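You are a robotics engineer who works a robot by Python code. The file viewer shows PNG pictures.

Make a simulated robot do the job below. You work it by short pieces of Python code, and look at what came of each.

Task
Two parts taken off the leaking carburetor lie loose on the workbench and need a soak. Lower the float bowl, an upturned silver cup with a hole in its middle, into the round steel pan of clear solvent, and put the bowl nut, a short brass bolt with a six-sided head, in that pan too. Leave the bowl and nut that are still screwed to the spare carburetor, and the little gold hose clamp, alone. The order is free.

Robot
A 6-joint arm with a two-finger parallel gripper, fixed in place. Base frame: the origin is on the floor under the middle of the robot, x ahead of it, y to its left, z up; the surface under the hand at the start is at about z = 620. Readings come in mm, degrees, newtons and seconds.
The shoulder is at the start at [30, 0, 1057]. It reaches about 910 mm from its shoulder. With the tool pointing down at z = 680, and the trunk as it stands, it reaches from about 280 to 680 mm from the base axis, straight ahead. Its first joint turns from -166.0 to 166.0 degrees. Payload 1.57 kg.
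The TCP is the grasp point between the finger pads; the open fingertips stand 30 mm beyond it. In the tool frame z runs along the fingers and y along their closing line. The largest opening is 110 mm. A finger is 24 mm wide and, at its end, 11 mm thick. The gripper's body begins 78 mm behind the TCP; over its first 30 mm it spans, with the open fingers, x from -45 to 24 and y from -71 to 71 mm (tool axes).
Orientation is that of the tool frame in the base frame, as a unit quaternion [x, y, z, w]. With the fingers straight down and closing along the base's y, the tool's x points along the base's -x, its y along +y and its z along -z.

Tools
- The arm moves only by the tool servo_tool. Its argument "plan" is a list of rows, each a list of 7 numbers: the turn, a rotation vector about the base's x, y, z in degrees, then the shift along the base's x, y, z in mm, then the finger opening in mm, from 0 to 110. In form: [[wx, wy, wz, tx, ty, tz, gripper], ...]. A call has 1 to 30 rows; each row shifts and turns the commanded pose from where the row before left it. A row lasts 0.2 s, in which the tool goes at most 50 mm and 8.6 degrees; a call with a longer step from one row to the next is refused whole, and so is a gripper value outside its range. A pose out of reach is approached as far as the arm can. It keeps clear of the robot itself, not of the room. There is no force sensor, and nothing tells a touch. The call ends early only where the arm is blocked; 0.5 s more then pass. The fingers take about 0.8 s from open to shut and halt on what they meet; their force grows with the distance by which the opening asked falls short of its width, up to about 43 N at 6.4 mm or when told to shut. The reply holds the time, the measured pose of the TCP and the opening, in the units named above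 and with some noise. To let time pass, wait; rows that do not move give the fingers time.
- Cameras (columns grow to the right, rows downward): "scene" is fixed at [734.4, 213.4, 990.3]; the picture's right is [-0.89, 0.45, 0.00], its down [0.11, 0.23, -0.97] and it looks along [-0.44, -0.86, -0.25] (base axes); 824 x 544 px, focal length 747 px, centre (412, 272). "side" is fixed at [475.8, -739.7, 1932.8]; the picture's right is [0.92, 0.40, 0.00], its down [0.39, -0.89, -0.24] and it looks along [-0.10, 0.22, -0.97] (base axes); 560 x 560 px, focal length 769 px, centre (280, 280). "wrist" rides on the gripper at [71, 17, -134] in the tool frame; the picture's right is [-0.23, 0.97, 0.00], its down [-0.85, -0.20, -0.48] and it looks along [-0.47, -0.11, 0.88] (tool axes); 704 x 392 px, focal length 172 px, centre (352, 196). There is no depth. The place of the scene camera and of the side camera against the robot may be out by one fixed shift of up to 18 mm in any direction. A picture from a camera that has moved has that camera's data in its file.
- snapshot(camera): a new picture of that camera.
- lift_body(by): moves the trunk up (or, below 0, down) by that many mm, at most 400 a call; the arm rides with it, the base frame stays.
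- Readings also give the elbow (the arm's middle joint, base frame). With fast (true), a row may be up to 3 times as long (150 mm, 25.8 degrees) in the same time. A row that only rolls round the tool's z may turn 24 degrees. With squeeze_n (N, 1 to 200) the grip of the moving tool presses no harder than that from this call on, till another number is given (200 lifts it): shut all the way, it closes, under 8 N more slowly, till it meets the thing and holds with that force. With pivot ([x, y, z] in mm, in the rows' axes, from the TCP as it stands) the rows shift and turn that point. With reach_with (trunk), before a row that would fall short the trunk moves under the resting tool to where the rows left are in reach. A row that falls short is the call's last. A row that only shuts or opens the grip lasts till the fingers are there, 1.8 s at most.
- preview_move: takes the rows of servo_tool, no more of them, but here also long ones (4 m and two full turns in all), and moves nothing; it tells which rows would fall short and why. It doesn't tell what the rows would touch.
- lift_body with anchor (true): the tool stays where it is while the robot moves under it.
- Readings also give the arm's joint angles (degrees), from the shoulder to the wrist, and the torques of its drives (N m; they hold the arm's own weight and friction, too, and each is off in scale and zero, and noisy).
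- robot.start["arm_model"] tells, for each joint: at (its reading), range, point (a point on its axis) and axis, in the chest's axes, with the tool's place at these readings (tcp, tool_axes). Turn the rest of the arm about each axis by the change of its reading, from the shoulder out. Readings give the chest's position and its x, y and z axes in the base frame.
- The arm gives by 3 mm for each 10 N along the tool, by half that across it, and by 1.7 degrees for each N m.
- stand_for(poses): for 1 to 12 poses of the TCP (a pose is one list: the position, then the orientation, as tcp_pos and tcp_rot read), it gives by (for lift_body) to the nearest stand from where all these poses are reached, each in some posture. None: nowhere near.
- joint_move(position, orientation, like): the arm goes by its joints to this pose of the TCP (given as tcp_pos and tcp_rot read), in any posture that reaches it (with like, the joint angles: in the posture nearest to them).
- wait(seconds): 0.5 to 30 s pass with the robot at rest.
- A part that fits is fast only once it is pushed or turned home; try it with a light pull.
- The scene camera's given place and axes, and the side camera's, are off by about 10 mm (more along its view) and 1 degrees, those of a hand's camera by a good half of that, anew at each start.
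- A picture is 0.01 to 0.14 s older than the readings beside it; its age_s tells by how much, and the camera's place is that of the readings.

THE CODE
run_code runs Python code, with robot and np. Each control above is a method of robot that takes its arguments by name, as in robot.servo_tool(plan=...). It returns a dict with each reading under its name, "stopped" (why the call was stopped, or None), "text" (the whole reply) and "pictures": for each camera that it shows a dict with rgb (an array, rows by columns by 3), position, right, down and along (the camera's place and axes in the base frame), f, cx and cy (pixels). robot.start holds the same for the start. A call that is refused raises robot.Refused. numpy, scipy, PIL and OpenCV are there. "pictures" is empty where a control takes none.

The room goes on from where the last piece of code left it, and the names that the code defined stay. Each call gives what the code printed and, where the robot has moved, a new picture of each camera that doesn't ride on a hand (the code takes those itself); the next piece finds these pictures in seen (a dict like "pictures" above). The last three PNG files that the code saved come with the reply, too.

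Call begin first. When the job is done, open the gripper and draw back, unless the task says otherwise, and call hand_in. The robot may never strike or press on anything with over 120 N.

Request:
begin()

```text
The code runs in /workdir/runs/start0.
t: 0.0
tcp_pos: [15.3, -466.5, 917.4]
tcp_rot: [0.0, 1.0, 0.0, 0.0]
grip_width: 110.1
joint angles: [91.9, 29.7, 0.0, 100.5, -15.5, 58.2, -107.4]
joint torques: [1.92, -15.58, -0.25, -6.8, -0.1, 0.08, -0.32]
elbow: [24.7, -203.4, 1333.8]
trunk travel left (down, up): [-50.0, 540.0]
chest position: [0.3, 0.6, 1056.7]
chest axes: [[1.0, -0.0002, 0.0], [0.0002, 1.0, 0.0], [0.0, 0.0, 1.0]]
at 0 s; pictures: scene, side
```

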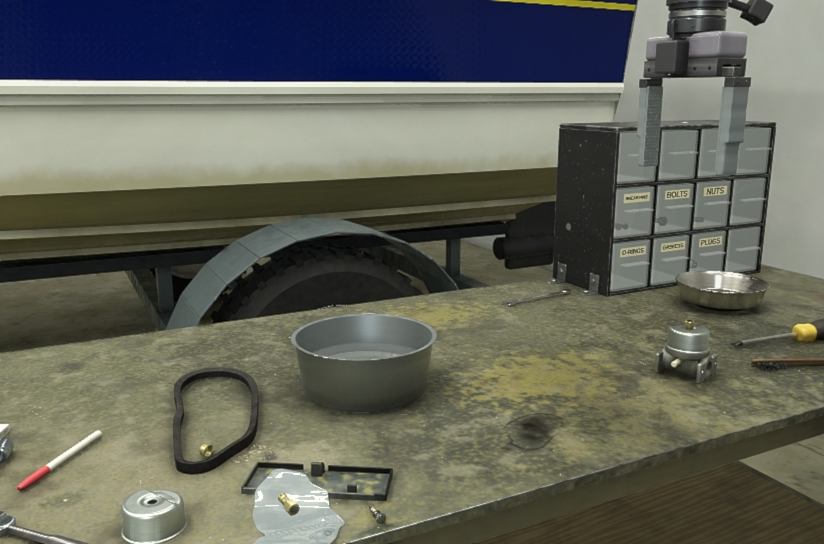

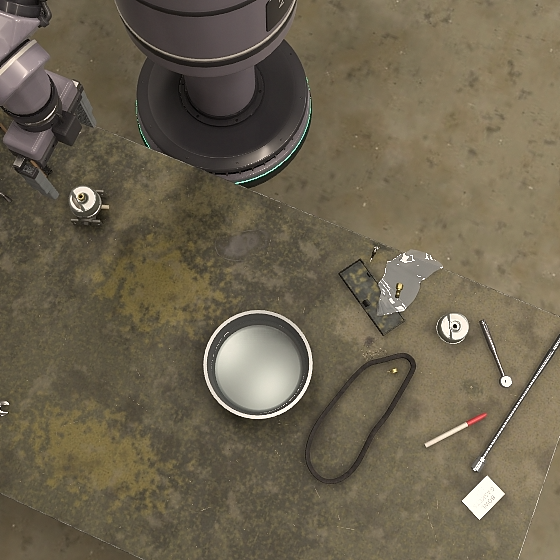

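```python
from PIL import Image
import json
print({k:v for k,v in robot.start.items() if k not in('pictures',)})
for k,p in robot.start['pictures'].items():
    print(k,{a:b for a,b in p.items() if a!='rgb'})
def crop(p,box,s,name):
    im=Image.fromarray(np.asarray(p['rgb']).astype(np.uint8)).crop(box)
    im=im.resize((int(im.width*s),int(im.height*s)),Image.BICUBIC); im.save(name)
S0=robot.start['pictures']
crop(S0['scene'],(80,340,440,544),3.5,'a.png')
crop(S0['side'],(320,220,520,400),5,'b.png')
r=robot.snapshot(camera='wrist')
w=r['pictures']['wrist']; print({a:b for a,b in w.items() if a!='rgb'})
crop(w,(0,0,704,392),2,'c.png')
```

```text
{'stopped': None, 'text': 't: 0.0\ntcp_pos: [15.3, -466.5, 917.4]\ntcp_rot: [0.0, 1.0, 0.0, 0.0]\ngrip_width: 110.1\njoint angles: [91.9, 29.7, 0.0, 100.5, -15.5, 58.2, -107.4]\njoint torques: [1.92, -15.58, -0.25, -6.8, -0.1, 0.08, -0.32]\nelbow: [24.7, -203.4, 1333.8]\ntrunk travel left (down, up): [-50.0, 540.0]\nchest position: [0.3, 0.6, 1056.7]\nchest axes: [[1.0, -0.0002, 0.0], [0.0002, 1.0, 0.0], [0.0, 0.0, 1.0]]', 't': 0.0, 'tcp_pos': [15.3, -466.5, 917.4], 'tcp_rot': [0.0, 1.0, 0.0, 0.0], 'grip_width': 110.1, 'joint angles': [91.9, 29.7, 0.0, 100.5, -15.5, 58.2, -107.4], 'joint torques': [1.92, -15.58, -0.25, -6.8, -0.1, 0.08, -0.32], 'elbow': [24.7, -203.4, 1333.8], 'trunk travel left (down, up)': [-50.0, 540.0], 'chest position': [0.3, 0.6, 1056.7], 'chest axes': [[1.0, -0.0002, 0.0], [0.0002, 1.0, 0.0], [0.0, 0.0, 1.0]], 'arm_model': {'at': [91.86, 29.74, 0.0, 100.46, -15.54, 58.18, -107.39], 'range': [[-164.0, 164.0], [-84.0, 118.0], [0.0, 0.0], [2.0, 147.0], [-164.0, 164.0], [-164.0, 164.0], [-172.0, 172.0]], 'point': [[30.0, 0.0, -161.9], [30.0, 0.0, 0.0], [28.3, -51.1, 89.4], [23.5, -201.9, 279.9], [20.2, -302.8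, 242.3], [14.8, -467.2, 103.3], [14.9, -467.3, 33.3]], 'axis': [[0.0, 0.0, -1.0], [0.9995, -0.0324, 0.0], [0.0, 0.0, 0.0], [0.9995, -0.0324, 0.0], [-0.0248, -0.7634, -0.6455], [0.8263, -0.2592, -0.5001], [0.0001, -0.0001, -1.0]], 'slides': [False, False, False, False, False, False, False], 'tcp': [14.9, -467.3, -139.7], 'tool_axes': [[-1.0, 0.0005, -0.0001], [0.0005, 1.0, -0.0001], [0.0001, -0.0001, -1.0]]}}
scene {'position': array([734.4, 213.4, 990.3]), 'right': array([-0.8932,  0.4496,  0.    ]), 'down': array([ 0.1133,  0.2251, -0.9677]), 'along': array([-0.4351, -0.8644, -0.252 ]), 'f': 747.3, 'cx': 412.0, 'cy': 272.0, 'age_s': 0.131}
wrist {'position': array([ -57.8, -449.4, 1050.6]), 'right': array([ 2.284e-01,  9.736e-01, -7.000e-04]), 'down': array([ 0.8557, -0.2004,  0.477 ]), 'along': array([ 0.4642, -0.1096, -0.8789]), 'f': 172.2, 'cx': 352.0, 'cy': 196.0, 'age_s': 0.118}
side {'position': array([ 475.8, -739.7, 1932.8]), 'right': array([0.9165, 0.4   , 0.    ]), 'down': array([ 0.3885, -0.8902, -0.2377]), 'along': array([-0.0951,  0.2179, -0.9713]), 'f': 769.3, 'cx': 280.0, 'cy': 280.0, 'age_s': 0.139}
{'position': array([ -57.8, -449.4, 1050.6]), 'right': array([ 2.284e-01,  9.736e-01, -7.000e-04]), 'down': array([ 0.8557, -0.2004,  0.477 ]), 'along': array([ 0.4642, -0.1096, -0.8789]), 'f': 172.2, 'cx': 352.0, 'cy': 196.0, 'age_s': 0.118}
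at 0 s; pictures: a.png, b.png, c.png
```

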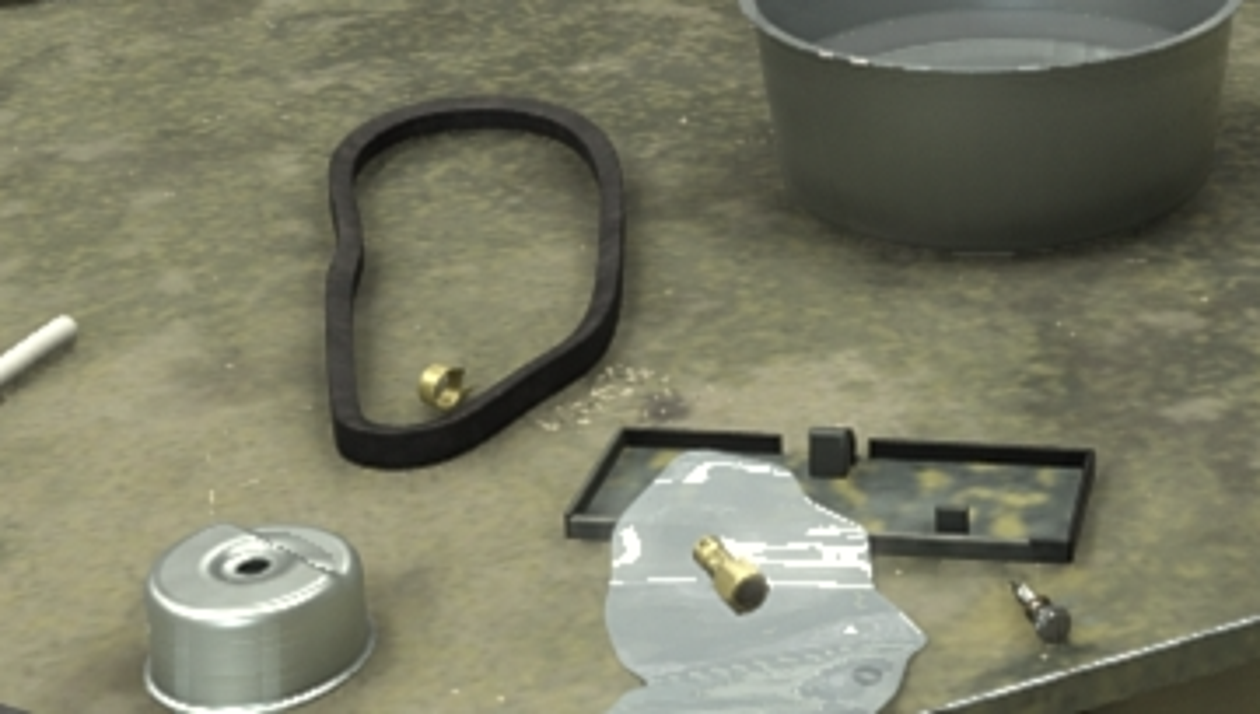

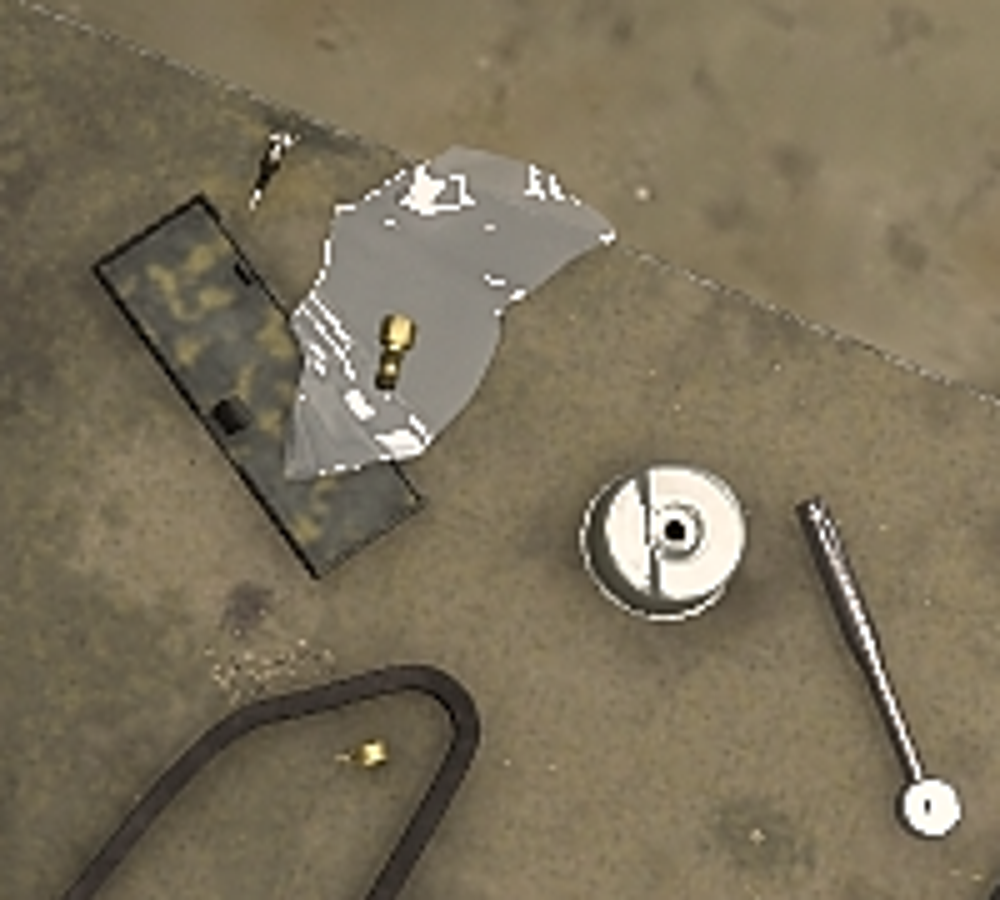

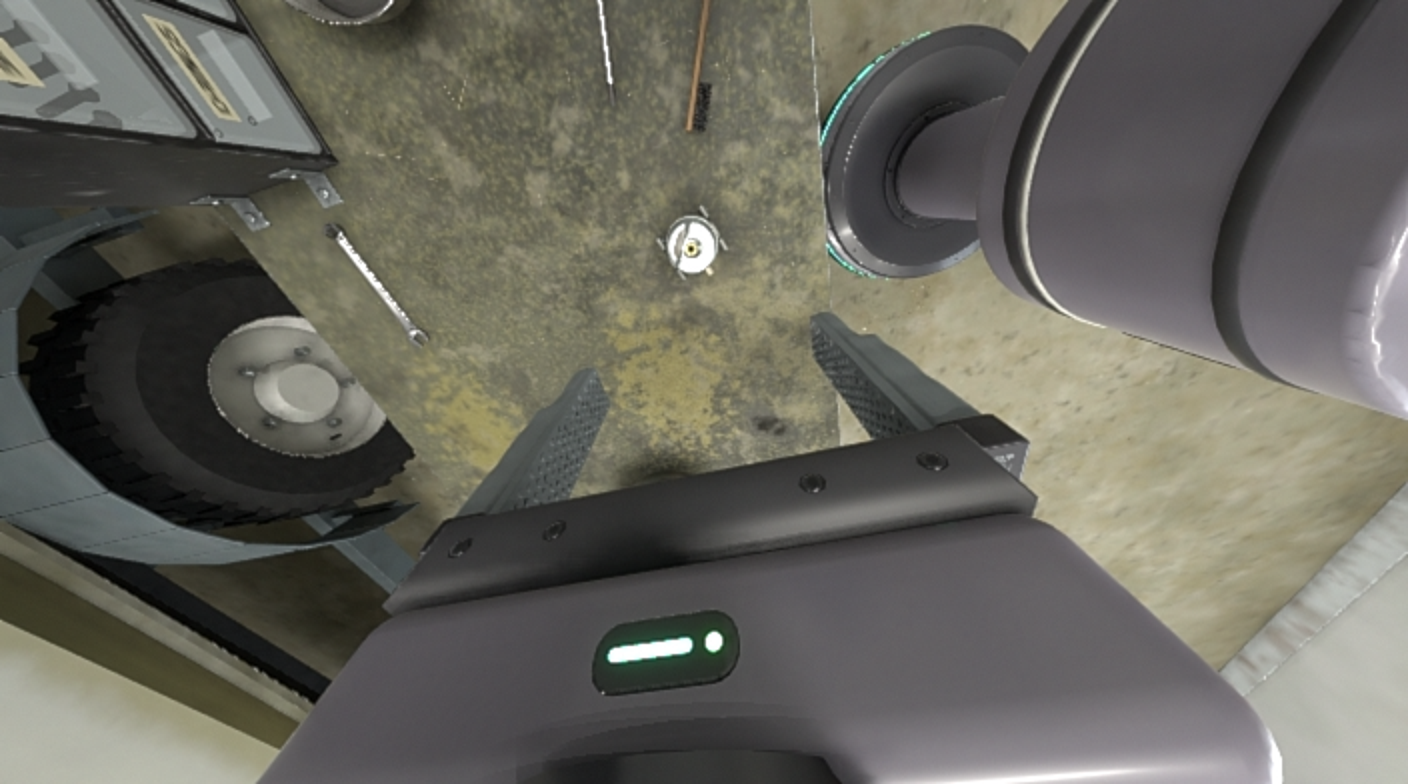

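```python
def ray(p,u,v):
    d=np.array(p['along'])+np.array(p['right'])*(u-p['cx'])/p['f']+np.array(p['down'])*(v-p['cy'])/p['f']
    return np.array(p['position'],float),d/np.linalg.norm(d)
def atz(p,u,v,z):
    o,d=ray(p,u,v); return o+d*(z-o[2])/d[2]
def tri(obs):
    A=np.zeros((3,3));b=np.zeros(3);R=[]
    for p,u,v in obs:
        o,d=ray(p,u,v);M=np.eye(3)-np.outer(d,d);A+=M;b+=M@o;R.append((o,M))
    x=np.linalg.solve(A,b)
    return x.round(1),[round(float(np.linalg.norm(M@(x-o))),1) for o,M in R]
def proj(p,X):
    d=np.array(X,float)-p['position'];z=d@p['along']
    return np.array([p['cx']+p['f']*(d@p['right'])/z,p['cy']+p['f']*(d@p['down'])/z])
sc,sd=S0['scene'],S0['side']
A=lambda u,v:(sc,80+u/3.5,340+v/3.5)
B=lambda u,v:(sd,320+u/5,220+v/5)
print('bowl hole',tri([A(253,566),B(675,530)]))
print('bolt head',tri([A(742,588),B(398,330)]))
print('bolt tip',tri([A(708,548),B(386,382)]))
print('clamp',tri([A(441,387),B(373,753)]))
print('tray corner',tri([A(1093,452),B(96,268)]),tri([A(624,430),B(317,577)]),tri([A(567,518),B(421,499)]))
print('pan rim',tri([(sc,364,336),(sd,258,363.5)]))
print('carb nut',tri([(sc,689.5,323),(sd,81,197)]),tri([(sc,689.5,323),(sd,81,197),(w,345.5,124)]))
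print('sheet',tri([A(925,640),B(337,209)]),tri([A(690,453),B(288,477)]))
print('pen',tri([(sc,100,434),(sd,426,445)]),tri([(sc,19,488),(sd,486,415)]))
crop(sc,(220,440,420,544),6,'a.png')
crop(sc,(270,290,460,430),6,'b.png')
```

```text
bowl hole (array([ 666.1, -403.5,  632.2]), [10.0, 10.0])
bolt head (array([ 552.5, -371.4,  612.3]), [8.6, 8.6])
bolt tip (array([ 555.5, -391. ,  614. ]), [8.6, 8.6])
clamp (array([ 599.6, -513.4,  613.2]), [8.8, 8.8])
tray corner (array([ 443.9, -393.5,  612.8]), [6.4, 6.4]) (array([ 558.5, -464.5,  613. ]), [8.0, 8.0]) (array([ 583.4, -424.6,  612.6]), [9.9, 9.9])
pan rim (array([ 382.7, -603.9,  677. ]), [7.0, 7.0])
carb nut (array([ -19.5, -461.4,  675.9]), [2.2, 2.2]) (array([ -22.3, -465.7,  674.7]), [1.4, 5.9, 5.7])
sheet (array([ 515.9, -337.4,  606.2]), [8.1, 8.1]) (array([ 541.2, -437.8,  615.5]), [13.4, 13.4])
pen (array([ 694.7, -607.5,  610.7]), [9.1, 9.1]) (array([ 771.7, -519.6,  611.6]), [10.7, 10.7])
at 0 s; pictures: a.png, b.png
```

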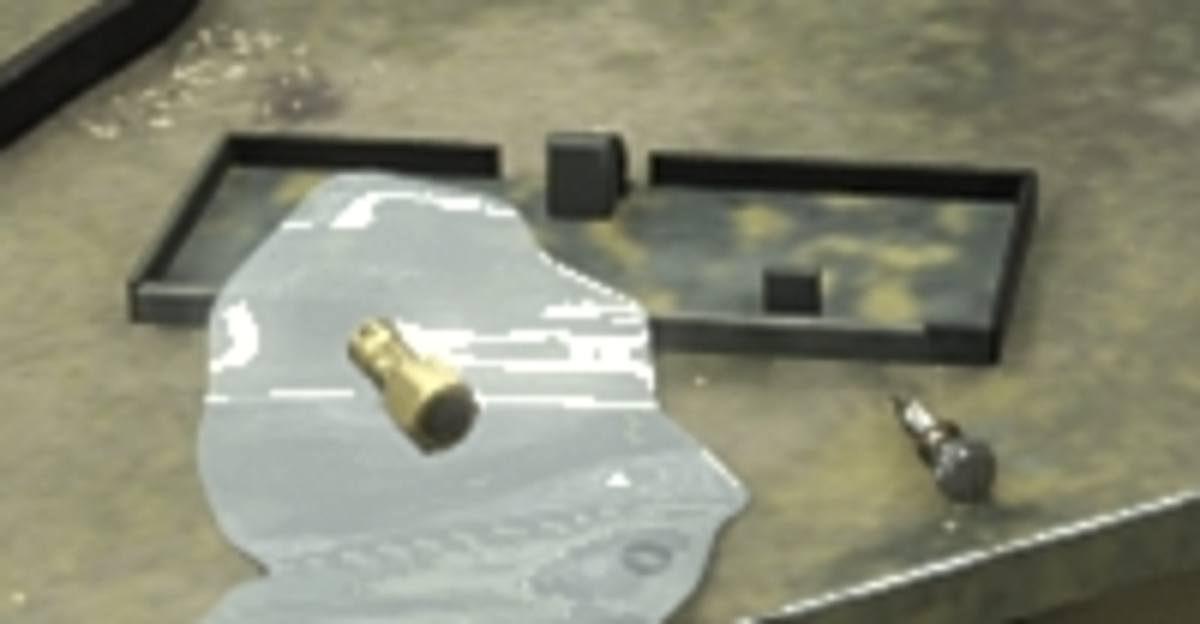

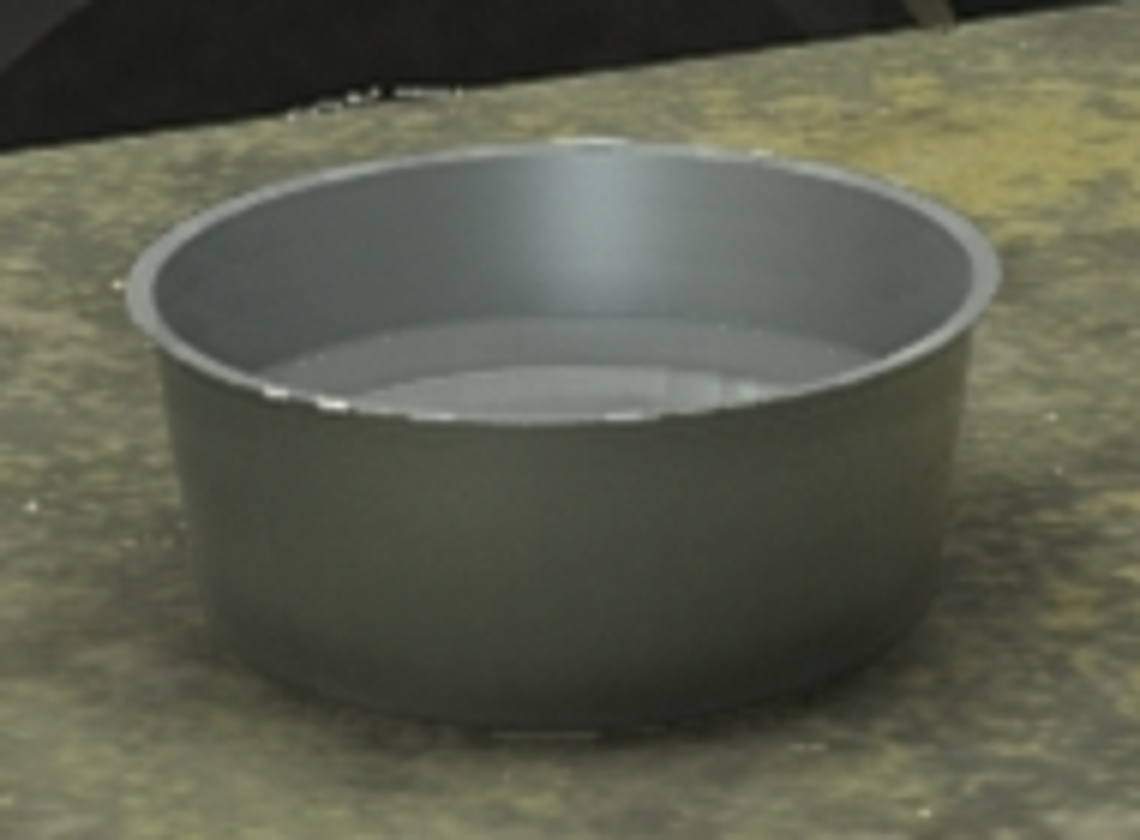

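```python
from scipy.spatial.transform import Rotation as Rot
state={'r':robot.start,'grip':110}
def Rdown(yaw): # yaw about base z from start orientation
    return Rot.from_euler('z',yaw,degrees=True)*Rot.from_quat([0,1,0,0])
cmd={'p':np.array(robot.start['tcp_pos'],float),'R':Rot.from_quat(robot.start['tcp_rot'])}
def rows_to(p,R,grip,step=40,astep=7,p0=None,R0=None):
    p0=cmd['p'] if p0 is None else p0; R0=cmd['R'] if R0 is None else R0
    dp=np.array(p,float)-p0; rv=(R*R0.inv()).as_rotvec(degrees=True)
    n=int(max(1,np.ceil(np.linalg.norm(dp)/step),np.ceil(np.linalg.norm(rv)/astep)))
    return [list(map(float,list(rv/n)+list(dp/n)+[grip]))]*n
def show(r):
    print({k:r.get(k) for k in('t','stopped','tcp_pos','tcp_rot','grip_width','joint angles','joint torques','chest position')})
for yaw in (0,90,-90,100,-80):
    rows=rows_to([554,-380,800],Rdown(yaw),110)
    print(yaw,robot.preview_move(plan=rows)['text'])
```

```text
0 every row is in reach
90 every row is in reach
-90 every row is in reach
100 every row is in reach
-80 every row is in reach
at 0 s; pictures: scene, side
```

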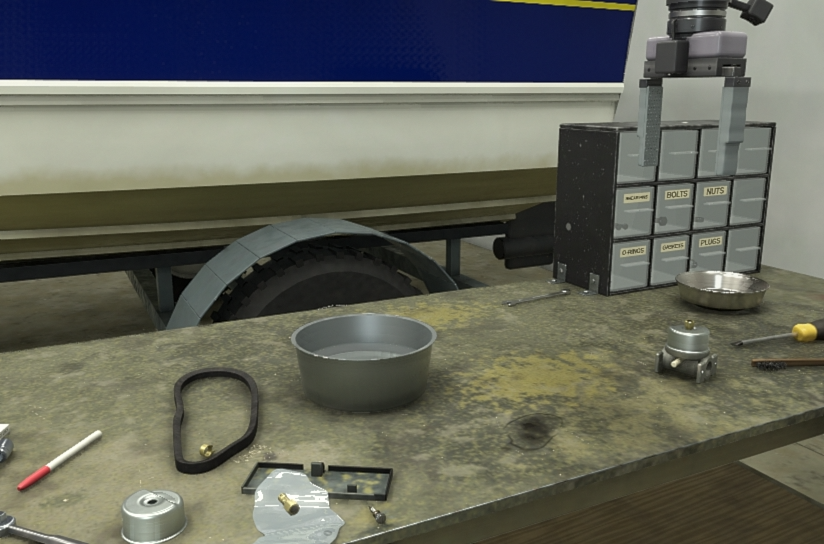

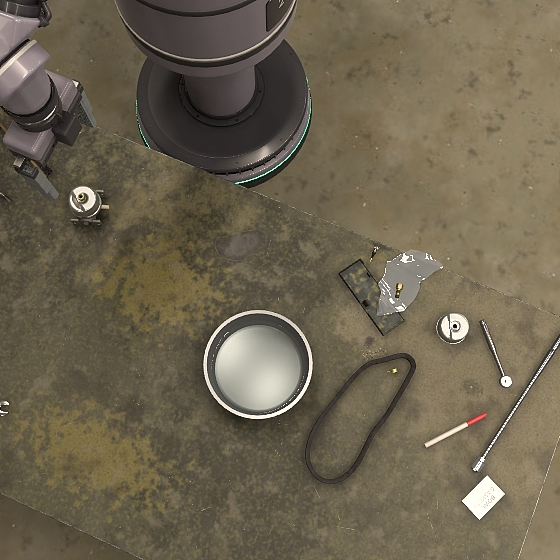

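```python
log=[]
def move(p=None,R=None,grip=None,step=40,astep=7,extra=0,**kw):
    p=cmd['p'] if p is None else np.array(p,float); R=cmd['R'] if R is None else R
    grip=state['grip'] if grip is None else grip
    rows=rows_to(p,R,grip,step,astep)+[[0,0,0,0,0,0,float(grip)]]*extra
    for i in range(0,len(rows),30):
        r=robot.servo_tool(plan=rows[i:i+30],**kw)
        if r['stopped']: print('STOPPED',r['stopped']); break
    state['grip']=grip; state['r']=r
    if r['stopped']:
        cmd['p']=np.array(r['tcp_pos'],float); cmd['R']=Rot.from_quat(r['tcp_rot'])
    else:
        cmd['p']=p; cmd['R']=R
    show(r); return r
def look(name=None,cams=('wrist','scene','side')):
    out={}
    for c in cams:
        r=robot.snapshot(camera=c); out[c]=r['pictures'][c]
    out['tcp']=np.array(r['tcp_pos']); out['rot']=Rot.from_quat(r['tcp_rot']); out['grip']=r['grip_width']
    log.append(out)
    if name: crop(out['wrist'],(0,0,704,392),2,name)
    return out
move([383,-560,850],Rdown(90),extra=2)
L1=look('a.png')
```

```text
{'t': 3.3, 'stopped': None, 'tcp_pos': [371.3, -557.2, 852.9], 'tcp_rot': [-0.691, 0.723, -0.003, -0.003], 'grip_width': 110.1, 'joint angles': [58.5, 70.3, 0.0, 34.1, -26.7, 89.6, -172.2], 'joint torques': [2.58, -22.04, -0.31, -8.03, -0.33, 0.19, -0.27], 'chest position': [0.3, 0.6, 1056.7]}
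Traceback (most recent call last):
  File "code4", line 25, in <module>
    L1=look('a.png')
  File "code4", line 20, in look
    out['tcp']=np.array(r['tcp_pos']); out['rot']=Rot.from_quat(r['tcp_rot']); out['grip']=r['grip_width']
                        ~^^^^^^^^^^^
KeyError: 'tcp_pos'
at 3 s; pictures: scene, side
```

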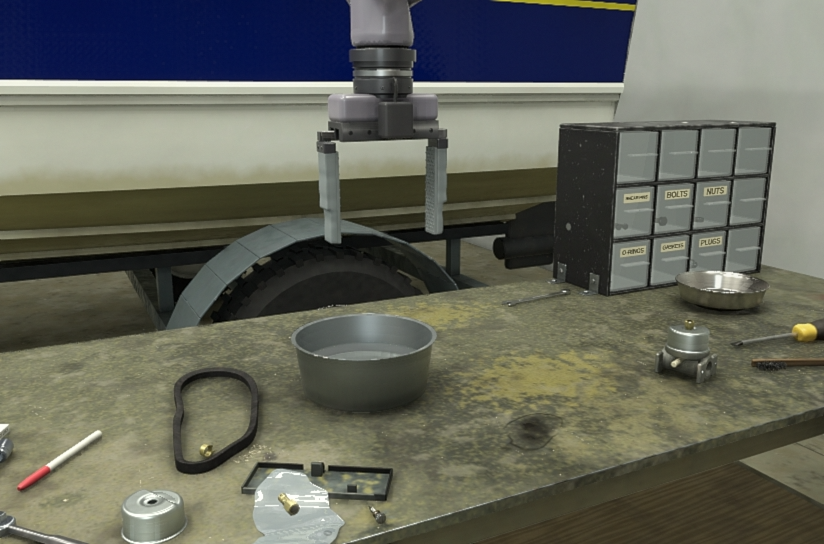

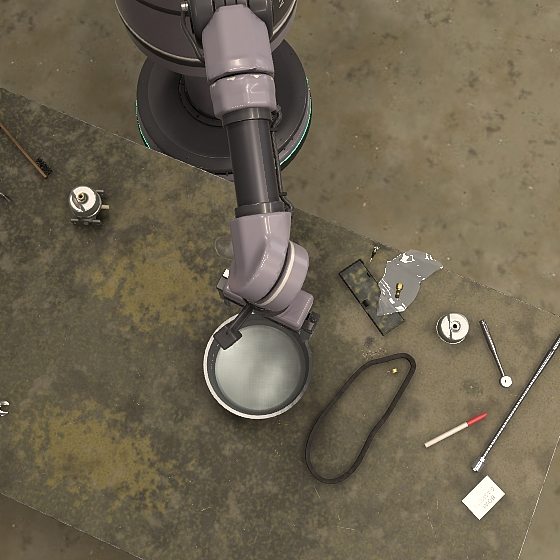

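```python
print(state['r']['text'])
def look(name=None,cams=('wrist','scene','side')):
    out={}
    for c in cams:
        r=robot.snapshot(camera=c); out[c]=r['pictures'][c]
    r=state['r']
    out['tcp']=np.array(r['tcp_pos']); out['rot']=Rot.from_quat(r['tcp_rot']); out['grip']=r['grip_width']
    log.append(out)
    if name: crop(out['wrist'],(0,0,704,392),2,name)
    return out
def sync():
    r=state['r']; cmd['p']=np.array(r['tcp_pos'],float); cmd['R']=Rot.from_quat(r['tcp_rot'])
sync()
L1=look('a.png')
def Rt(yaw,tilt,az):
    # tool z leans by tilt toward azimuth az
    a=np.radians(az); ax=np.array([np.sin(a),-np.cos(a),0])
    return Rot.from_rotvec(ax*tilt,degrees=True)*Rdown(yaw)
print(Rt(0,30,0).apply([0,0,1]))
def sf(p,R):
    try:
        return robot.stand_for(poses=[list(map(float,p))+list(map(float,R.as_quat()))])['text']
    except robot.Refused as e: return str(e)
for t in (0,10,20): print('bolt',t,sf([554,-380,645],Rt(-81,t,-81)))
for t in (20,30,35,40): print('bowl',t,sf([666,-403,640],Rt(-32,t,-32)),sf([666,-403,640],Rt(148,t,-32)))
for t in (0,10,20,30): print('pan',t,sf([383,-604,645],Rt(-60,t,-60)),sf([383,-604,645],Rt(120,t,-60)))
```

```text
t: 3.3
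tcp_pos: [371.3, -557.2, 852.9]
tcp_rot: [-0.691, 0.723, -0.003, -0.003]
grip_width: 110.1
joint angles: [58.5, 70.3, 0.0, 34.1, -26.7, 89.6, -172.2]
joint torques: [2.58, -22.04, -0.31, -8.03, -0.33, 0.19, -0.27]
elbow: [204.1, -283.1, 1139.3]
out of reach, approached as far as the arm can: row 13 (row 13: joint 6 at its end (1 is at the shoulder); short by 11.0 mm and 3.0 degrees)
joints allow a turn about the tool's z of: [340.0, 0.0]
trunk travel left (down, up): [-50.0, 540.0]
chest position: [0.3, 0.6, 1056.7]
chest axes: [[1.0, 0.0, 0.0], [0.0, 1.0, -0.0001], [0.0, 0.0001, 1.0]]
[ 0.5        0.        -0.8660254]
bolt 0 by: None
bolt 10 by: None
bolt 20 by: 0.0
bowl 20 by: None by: None
bowl 30 by: None by: None
bowl 35 by: None by: None
bowl 40 by: None by: None
pan 0 by: None by: None
pan 10 by: None by: None
pan 20 by: None by: None
pan 30 by: 0.0 by: None
at 3 s; pictures: scene, side, a.png
```

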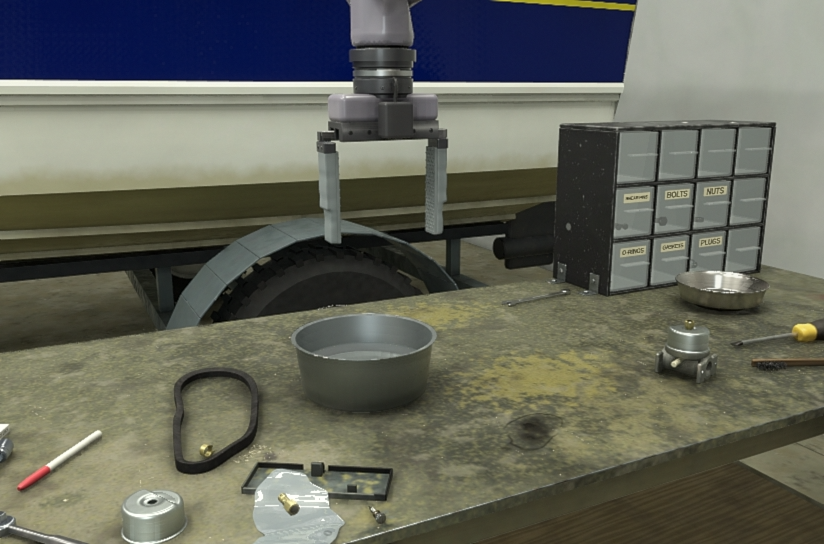

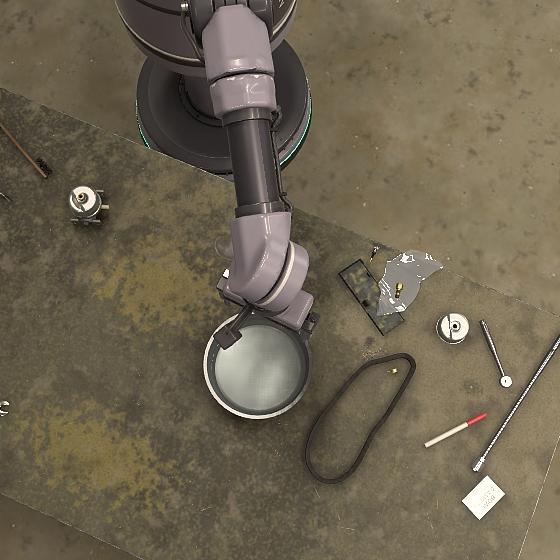

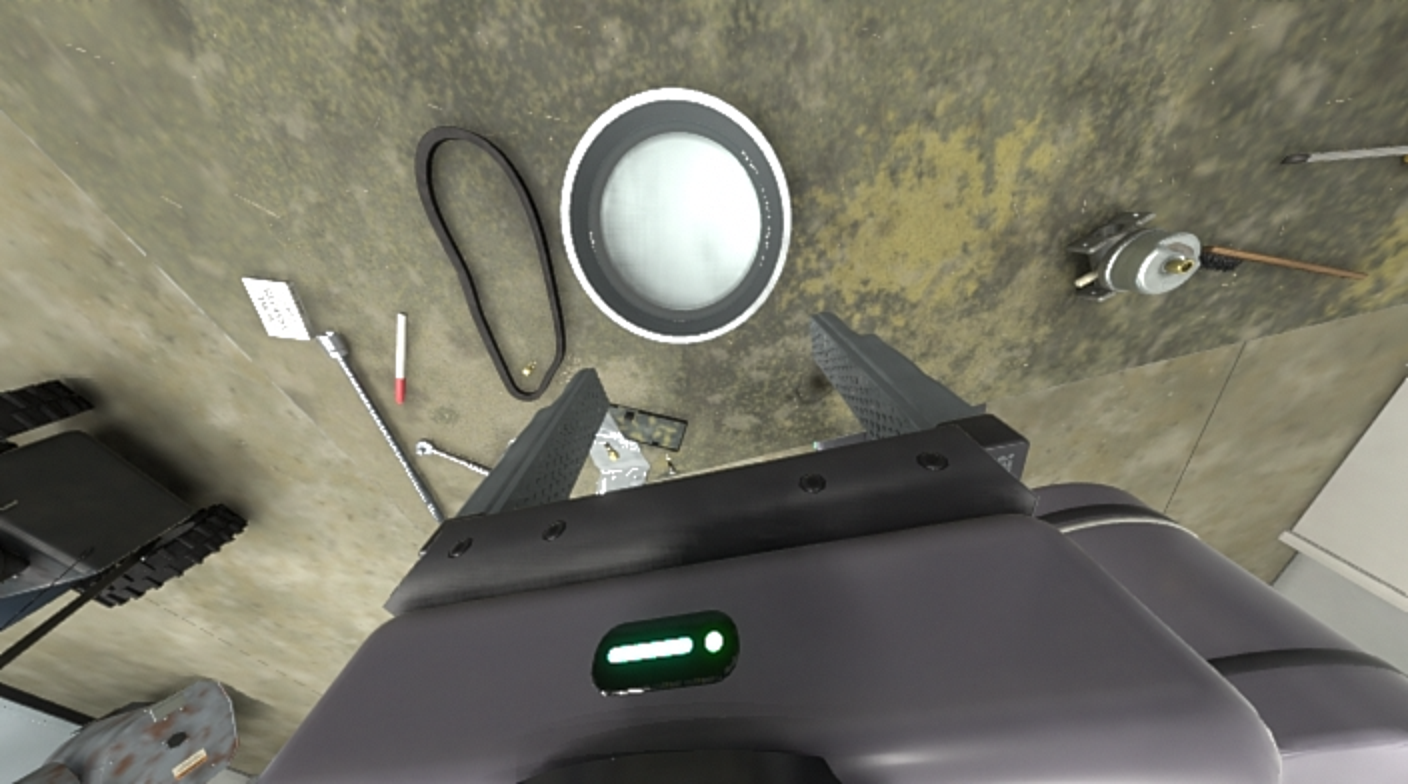

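```python
from scipy.optimize import least_squares
am=robot.start['arm_model']
AT=np.array(am['at']);PT=np.array(am['point']);AX=np.array(am['axis']);RG=np.array(am['range'])
J=[0,1,3,4,5,6]
def fk(q,chest_z):
    p=np.array(am['tcp'],float);R=Rot.from_matrix(np.array(am['tool_axes']).T)
    for j in reversed(J):
        r=Rot.from_rotvec(AX[j]/np.linalg.norm(AX[j])*(q[j]-AT[j]),degrees=True)
        p=PT[j]+r.apply(p-PT[j]);R=r*R
    return p+np.array([0.3,0.6,chest_z]),R
p,R=fk(state['r']['joint angles'],1056.7);print(p,R.as_quat())
def ik(p,R,cz,q0=None):
    def full(x): q=np.zeros(7);q[J]=x;return q
    def f(x):
        a,b=fk(full(x),cz);return np.r_[a-p,3*(b*R.inv()).as_rotvec(degrees=True)]
    x0=np.array([45,70,35,-20,70,0.]) if q0 is None else np.array(q0)[J]
    x0=np.clip(x0,RG[J,0]+.1,RG[J,1]-.1)
    s=least_squares(f,x0,bounds=(RG[J,0],RG[J,1]),max_nfev=60)
    return full(s.x).round(1),round(float(np.linalg.norm(s.fun)),1)
cz=1007
for t in (0,5,10,15,20): print('bolt',t,ik([554,-380,645],Rt(-81,t,-81),cz))
for t in (25,30,35,40,45,50): print('bowl',t,ik([666,-403,640],Rt(-32,t,-32),cz))
for t in (5,10,15,20,25,30): print('pan',t,ik([383,-604,645],Rt(-60,t,-60),cz))
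```

```text
[ 370.57788523 -556.87563152  851.54766097] [-0.69060318  0.7232214  -0.00288693 -0.00311685]
bolt 0 (array([ 36. ,  87. ,   0. ,  27.9, -21.6,  76.8,  23.4]), 0.0)
bolt 5 (array([ 34.7,  81. ,   0. ,  41. , -21.8,  63.9,  31.5]), 0.0)
bolt 10 (array([ 33.3,  77.5,   0. ,  49.4, -24.6,  54.6,  39.8]), 0.0)
bolt 15 (array([ 31.8,  75.2,   0. ,  55.7, -29.9,  47.2,  49.4]), 0.0)
bolt 20 (array([ 30.3,  73.6,   0. ,  60.8, -37.7,  41.5,  60.6]), 0.0)
bowl 25 (array([ 32.5,  96.7,   0. ,  12.6, -13.6,  52.7, -14.6]), 1.7)
bowl 30 (array([32.5, 86.8,  0. , 35.7, -7.6, 31.9, -9. ]), 0.0)
bowl 35 (array([32.5, 83.2,  0. , 46. , -3.5, 18.3, -6.1]), 0.0)
bowl 40 (array([32.5, 81.5,  0. , 52.9,  1.8,  6.5, -5.5]), 0.0)
bowl 45 (array([32.5, 80.8,  0. , 57.9, -4.9, -4.3,  6.6]), 0.0)
bowl 50 (array([ 32.6,  81. ,   0. ,  61.4,   1.6, -14.3,   5.2]), 0.0)
pan 5 (array([ 59.7,  94.4,   0. ,  12.6, -21.2,  75.5, -20.9]), 15.0)
pan 10 (array([ 59.7,  94.6,   0. ,  12.6, -20.3,  72.9, -20. ]), 3.0)
pan 15 (array([ 59.7,  83.7,   0. ,  36.6, -13.8,  52.1, -13.4]), 0.0)
pan 20 (array([59.7, 78.8,  0. , 48.9, -9.8, 37.5, -9.2]), 0.0)
pan 25 (array([59.7, 75.8,  0. , 57.5, -6.7, 25.1, -5.8]), 0.0)
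pan 30 (array([59.7, 73.9,  0. , 64.2, -4.2, 13.7, -2.5]), 0.0)
at 3 s; pictures: none, as the robot has not moved
```

```python
def move(p=None,R=None,grip=None,step=40,astep=7,extra=0,check=True,**kw):
    p=cmd['p'] if p is None else np.array(p,float); R=cmd['R'] if R is None else R
    grip=state['grip'] if grip is None else grip
    rows=rows_to(p,R,grip,step,astep)+[[0,0,0,0,0,0,float(grip)]]*extra
    bad=False
    for i in range(0,len(rows),30):
        if check:
            t=robot.preview_move(plan=rows[i:i+30])['text']
            if not t.startswith('every row'):
                if i: sync()
                raise RuntimeError('preview: '+t)
        r=robot.servo_tool(plan=rows[i:i+30],**kw); state['r']=r
        if r['stopped'] or 'out of reach' in r['text']: print('STOPPED',r['text']); bad=True; break
    state['grip']=grip
    if bad: sync()
    else: cmd['p']=p; cmd['R']=R
    show(r)
    print('   err',(np.array(r['tcp_pos'])-p).round(1),(Rot.from_quat(r['tcp_rot'])*R.inv()).as_rotvec(degrees=True).round(1))
    if bad: raise RuntimeError('stopped')
    return r
move([400,-480,880],Rdown(20))
r=robot.lift_body(by=-50); print(r['text']); state['r']=r; sync()
move([545,-385,760],Rt(-81,5,-81),extra=2)
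L2=look('a.png')
```

```text
{'t': 5.8, 'stopped': None, 'tcp_pos': [401.2, -479.3, 879.3], 'tcp_rot': [-0.174, 0.985, 0.0, 0.002], 'grip_width': 110.1, 'joint angles': [52.2, 55.3, 0.0, 59.7, -21.3, 76.5, -93.8], 'joint torques': [2.42, -19.91, -0.22, -7.8, -0.04, 0.14, -0.34], 'chest position': [0.2, 0.5, 1056.7]}
   err [ 1.2  0.7 -0.7] [ 0.  -0.2  0. ]
t: 7.0
tcp_pos: [401.8, -479.0, 828.5]
tcp_rot: [-0.174, 0.985, 0.001, 0.002]
grip_width: 110.1
joint angles: [52.2, 55.5, 0.0, 59.5, -21.3, 76.6, -94.0]
joint torques: [2.34, -20.07, -0.44, -7.51, 0.04, 0.01, -0.34]
elbow: [216.3, -238.4, 1173.2]
trunk travel left (down, up): [0.0, 590.0]
chest position: [-0.2, 0.3, 1006.9]
chest axes: [[1.0, 0.0, 0.0], [0.0, 1.0, 0.0], [0.0, 0.0, 1.0]]
{'t': 10.9, 'stopped': None, 'tcp_pos': [547.2, -384.4, 758.6], 'tcp_rot': [0.65, 0.759, -0.029, 0.032], 'grip_width': 110.1, 'joint angles': [35.4, 66.8, 0.0, 49.7, -23.7, 70.9, 28.1], 'joint torques': [1.96, -21.16, -0.18, -7.81, -0.13, -0.09, -0.3], 'chest position': [-0.2, 0.3, 1006.8]}
   err [ 2.2  0.6 -1.4] [ 0.   0.1 -0.2]
at 11 s; pictures: scene, side, a.png
```

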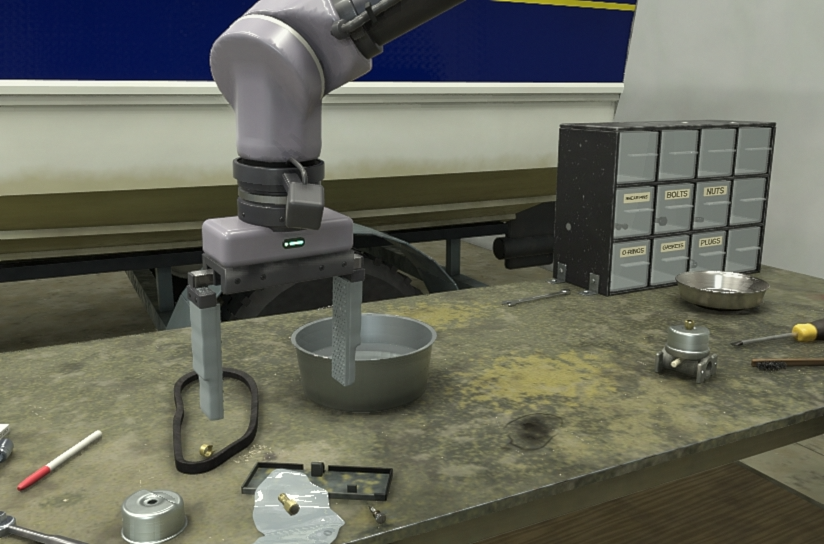

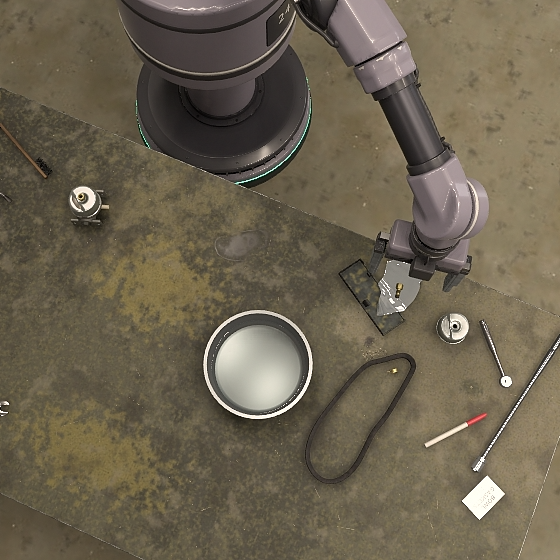

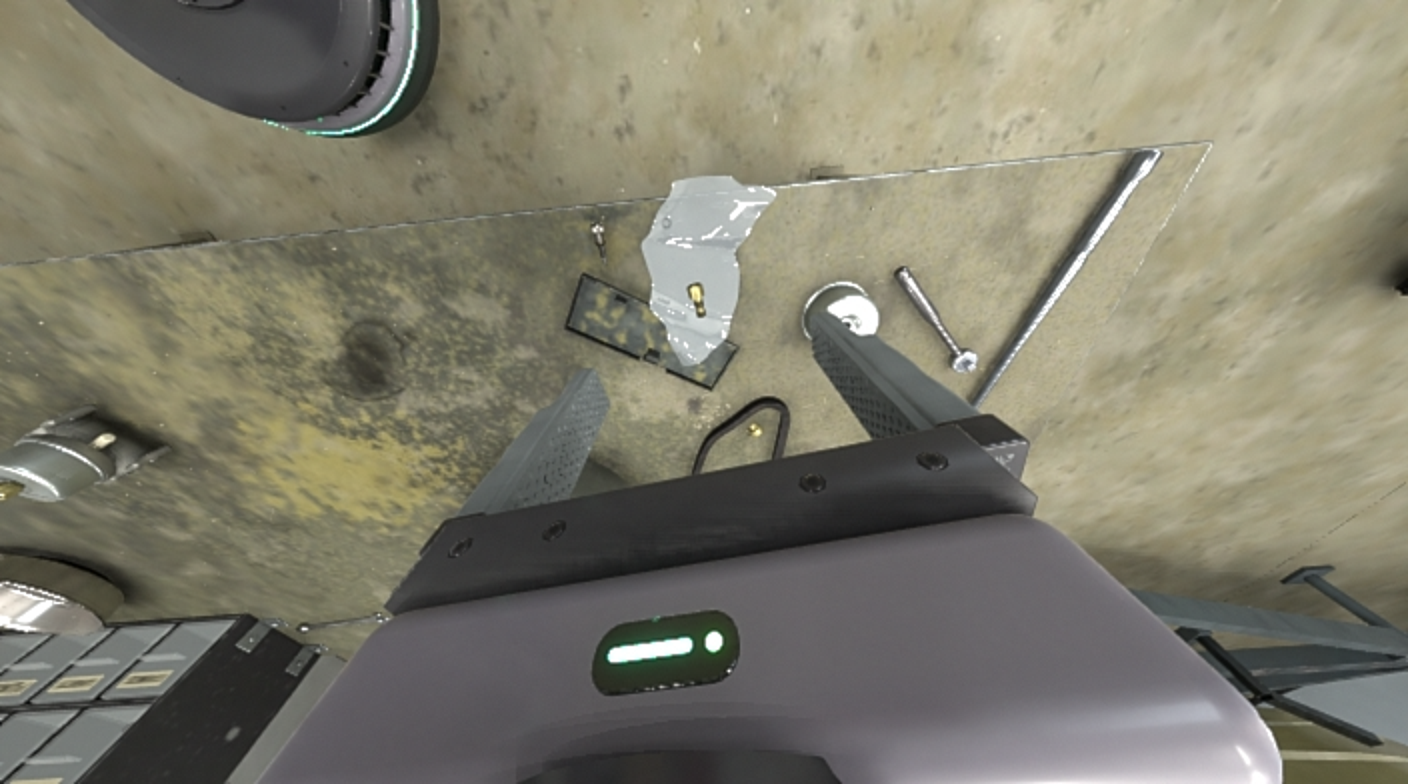

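```python
def crop2(p,c,h,s):
    u,v=int(round(c[0])),int(round(c[1]))
    box=(u-h[0],v-h[1],u+h[0],v+h[1])
    im=Image.fromarray(np.asarray(p['rgb']).astype(np.uint8)).crop(box)
    return im.resize((int(im.width*s),int(im.height*s)),Image.BICUBIC),box
move([545,-410,700],extra=3)
L3=look()
crop(L3['wrist'],(240,40,500,230),5,'a.png')
crop(L3['scene'],(120,330,420,544),4,'b.png')
move([600,-420,705],Rt(-81,15,-50),extra=3)
L4=look()
crop(L4['wrist'],(200,40,460,230),5,'c.png')
```

```text
{'t': 11.9, 'stopped': None, 'tcp_pos': [543.4, -409.4, 700.3], 'tcp_rot': [0.65, 0.759, -0.029, 0.032], 'grip_width': 110.1, 'joint angles': [37.2, 76.8, 0.0, 39.6, -23.6, 70.9, 26.2], 'joint torques': [1.9, -22.27, -0.29, -7.53, -0.04, -0.07, -0.3], 'chest position': [-0.2, 0.3, 1006.8]}
   err [-1.6  0.6  0.3] [ 0.   0.1 -0.2]
{'t': 13.0, 'stopped': None, 'tcp_pos': [599.8, -418.1, 703.4], 'tcp_rot': [0.645, 0.754, -0.019, 0.126], 'grip_width': 110.1, 'joint angles': [35.1, 78.4, 0.0, 36.8, -20.6, 59.2, 32.7], 'joint torques': [2.33, -22.62, -0.32, -7.78, -0.03, -0.31, -0.32], 'chest position': [-0.2, 0.2, 1006.8]}
   err [-0.2  1.9 -1.6] [ 0.4  0.  -0.1]
at 13 s; pictures: scene, side, a.png, b.png, c.png
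```

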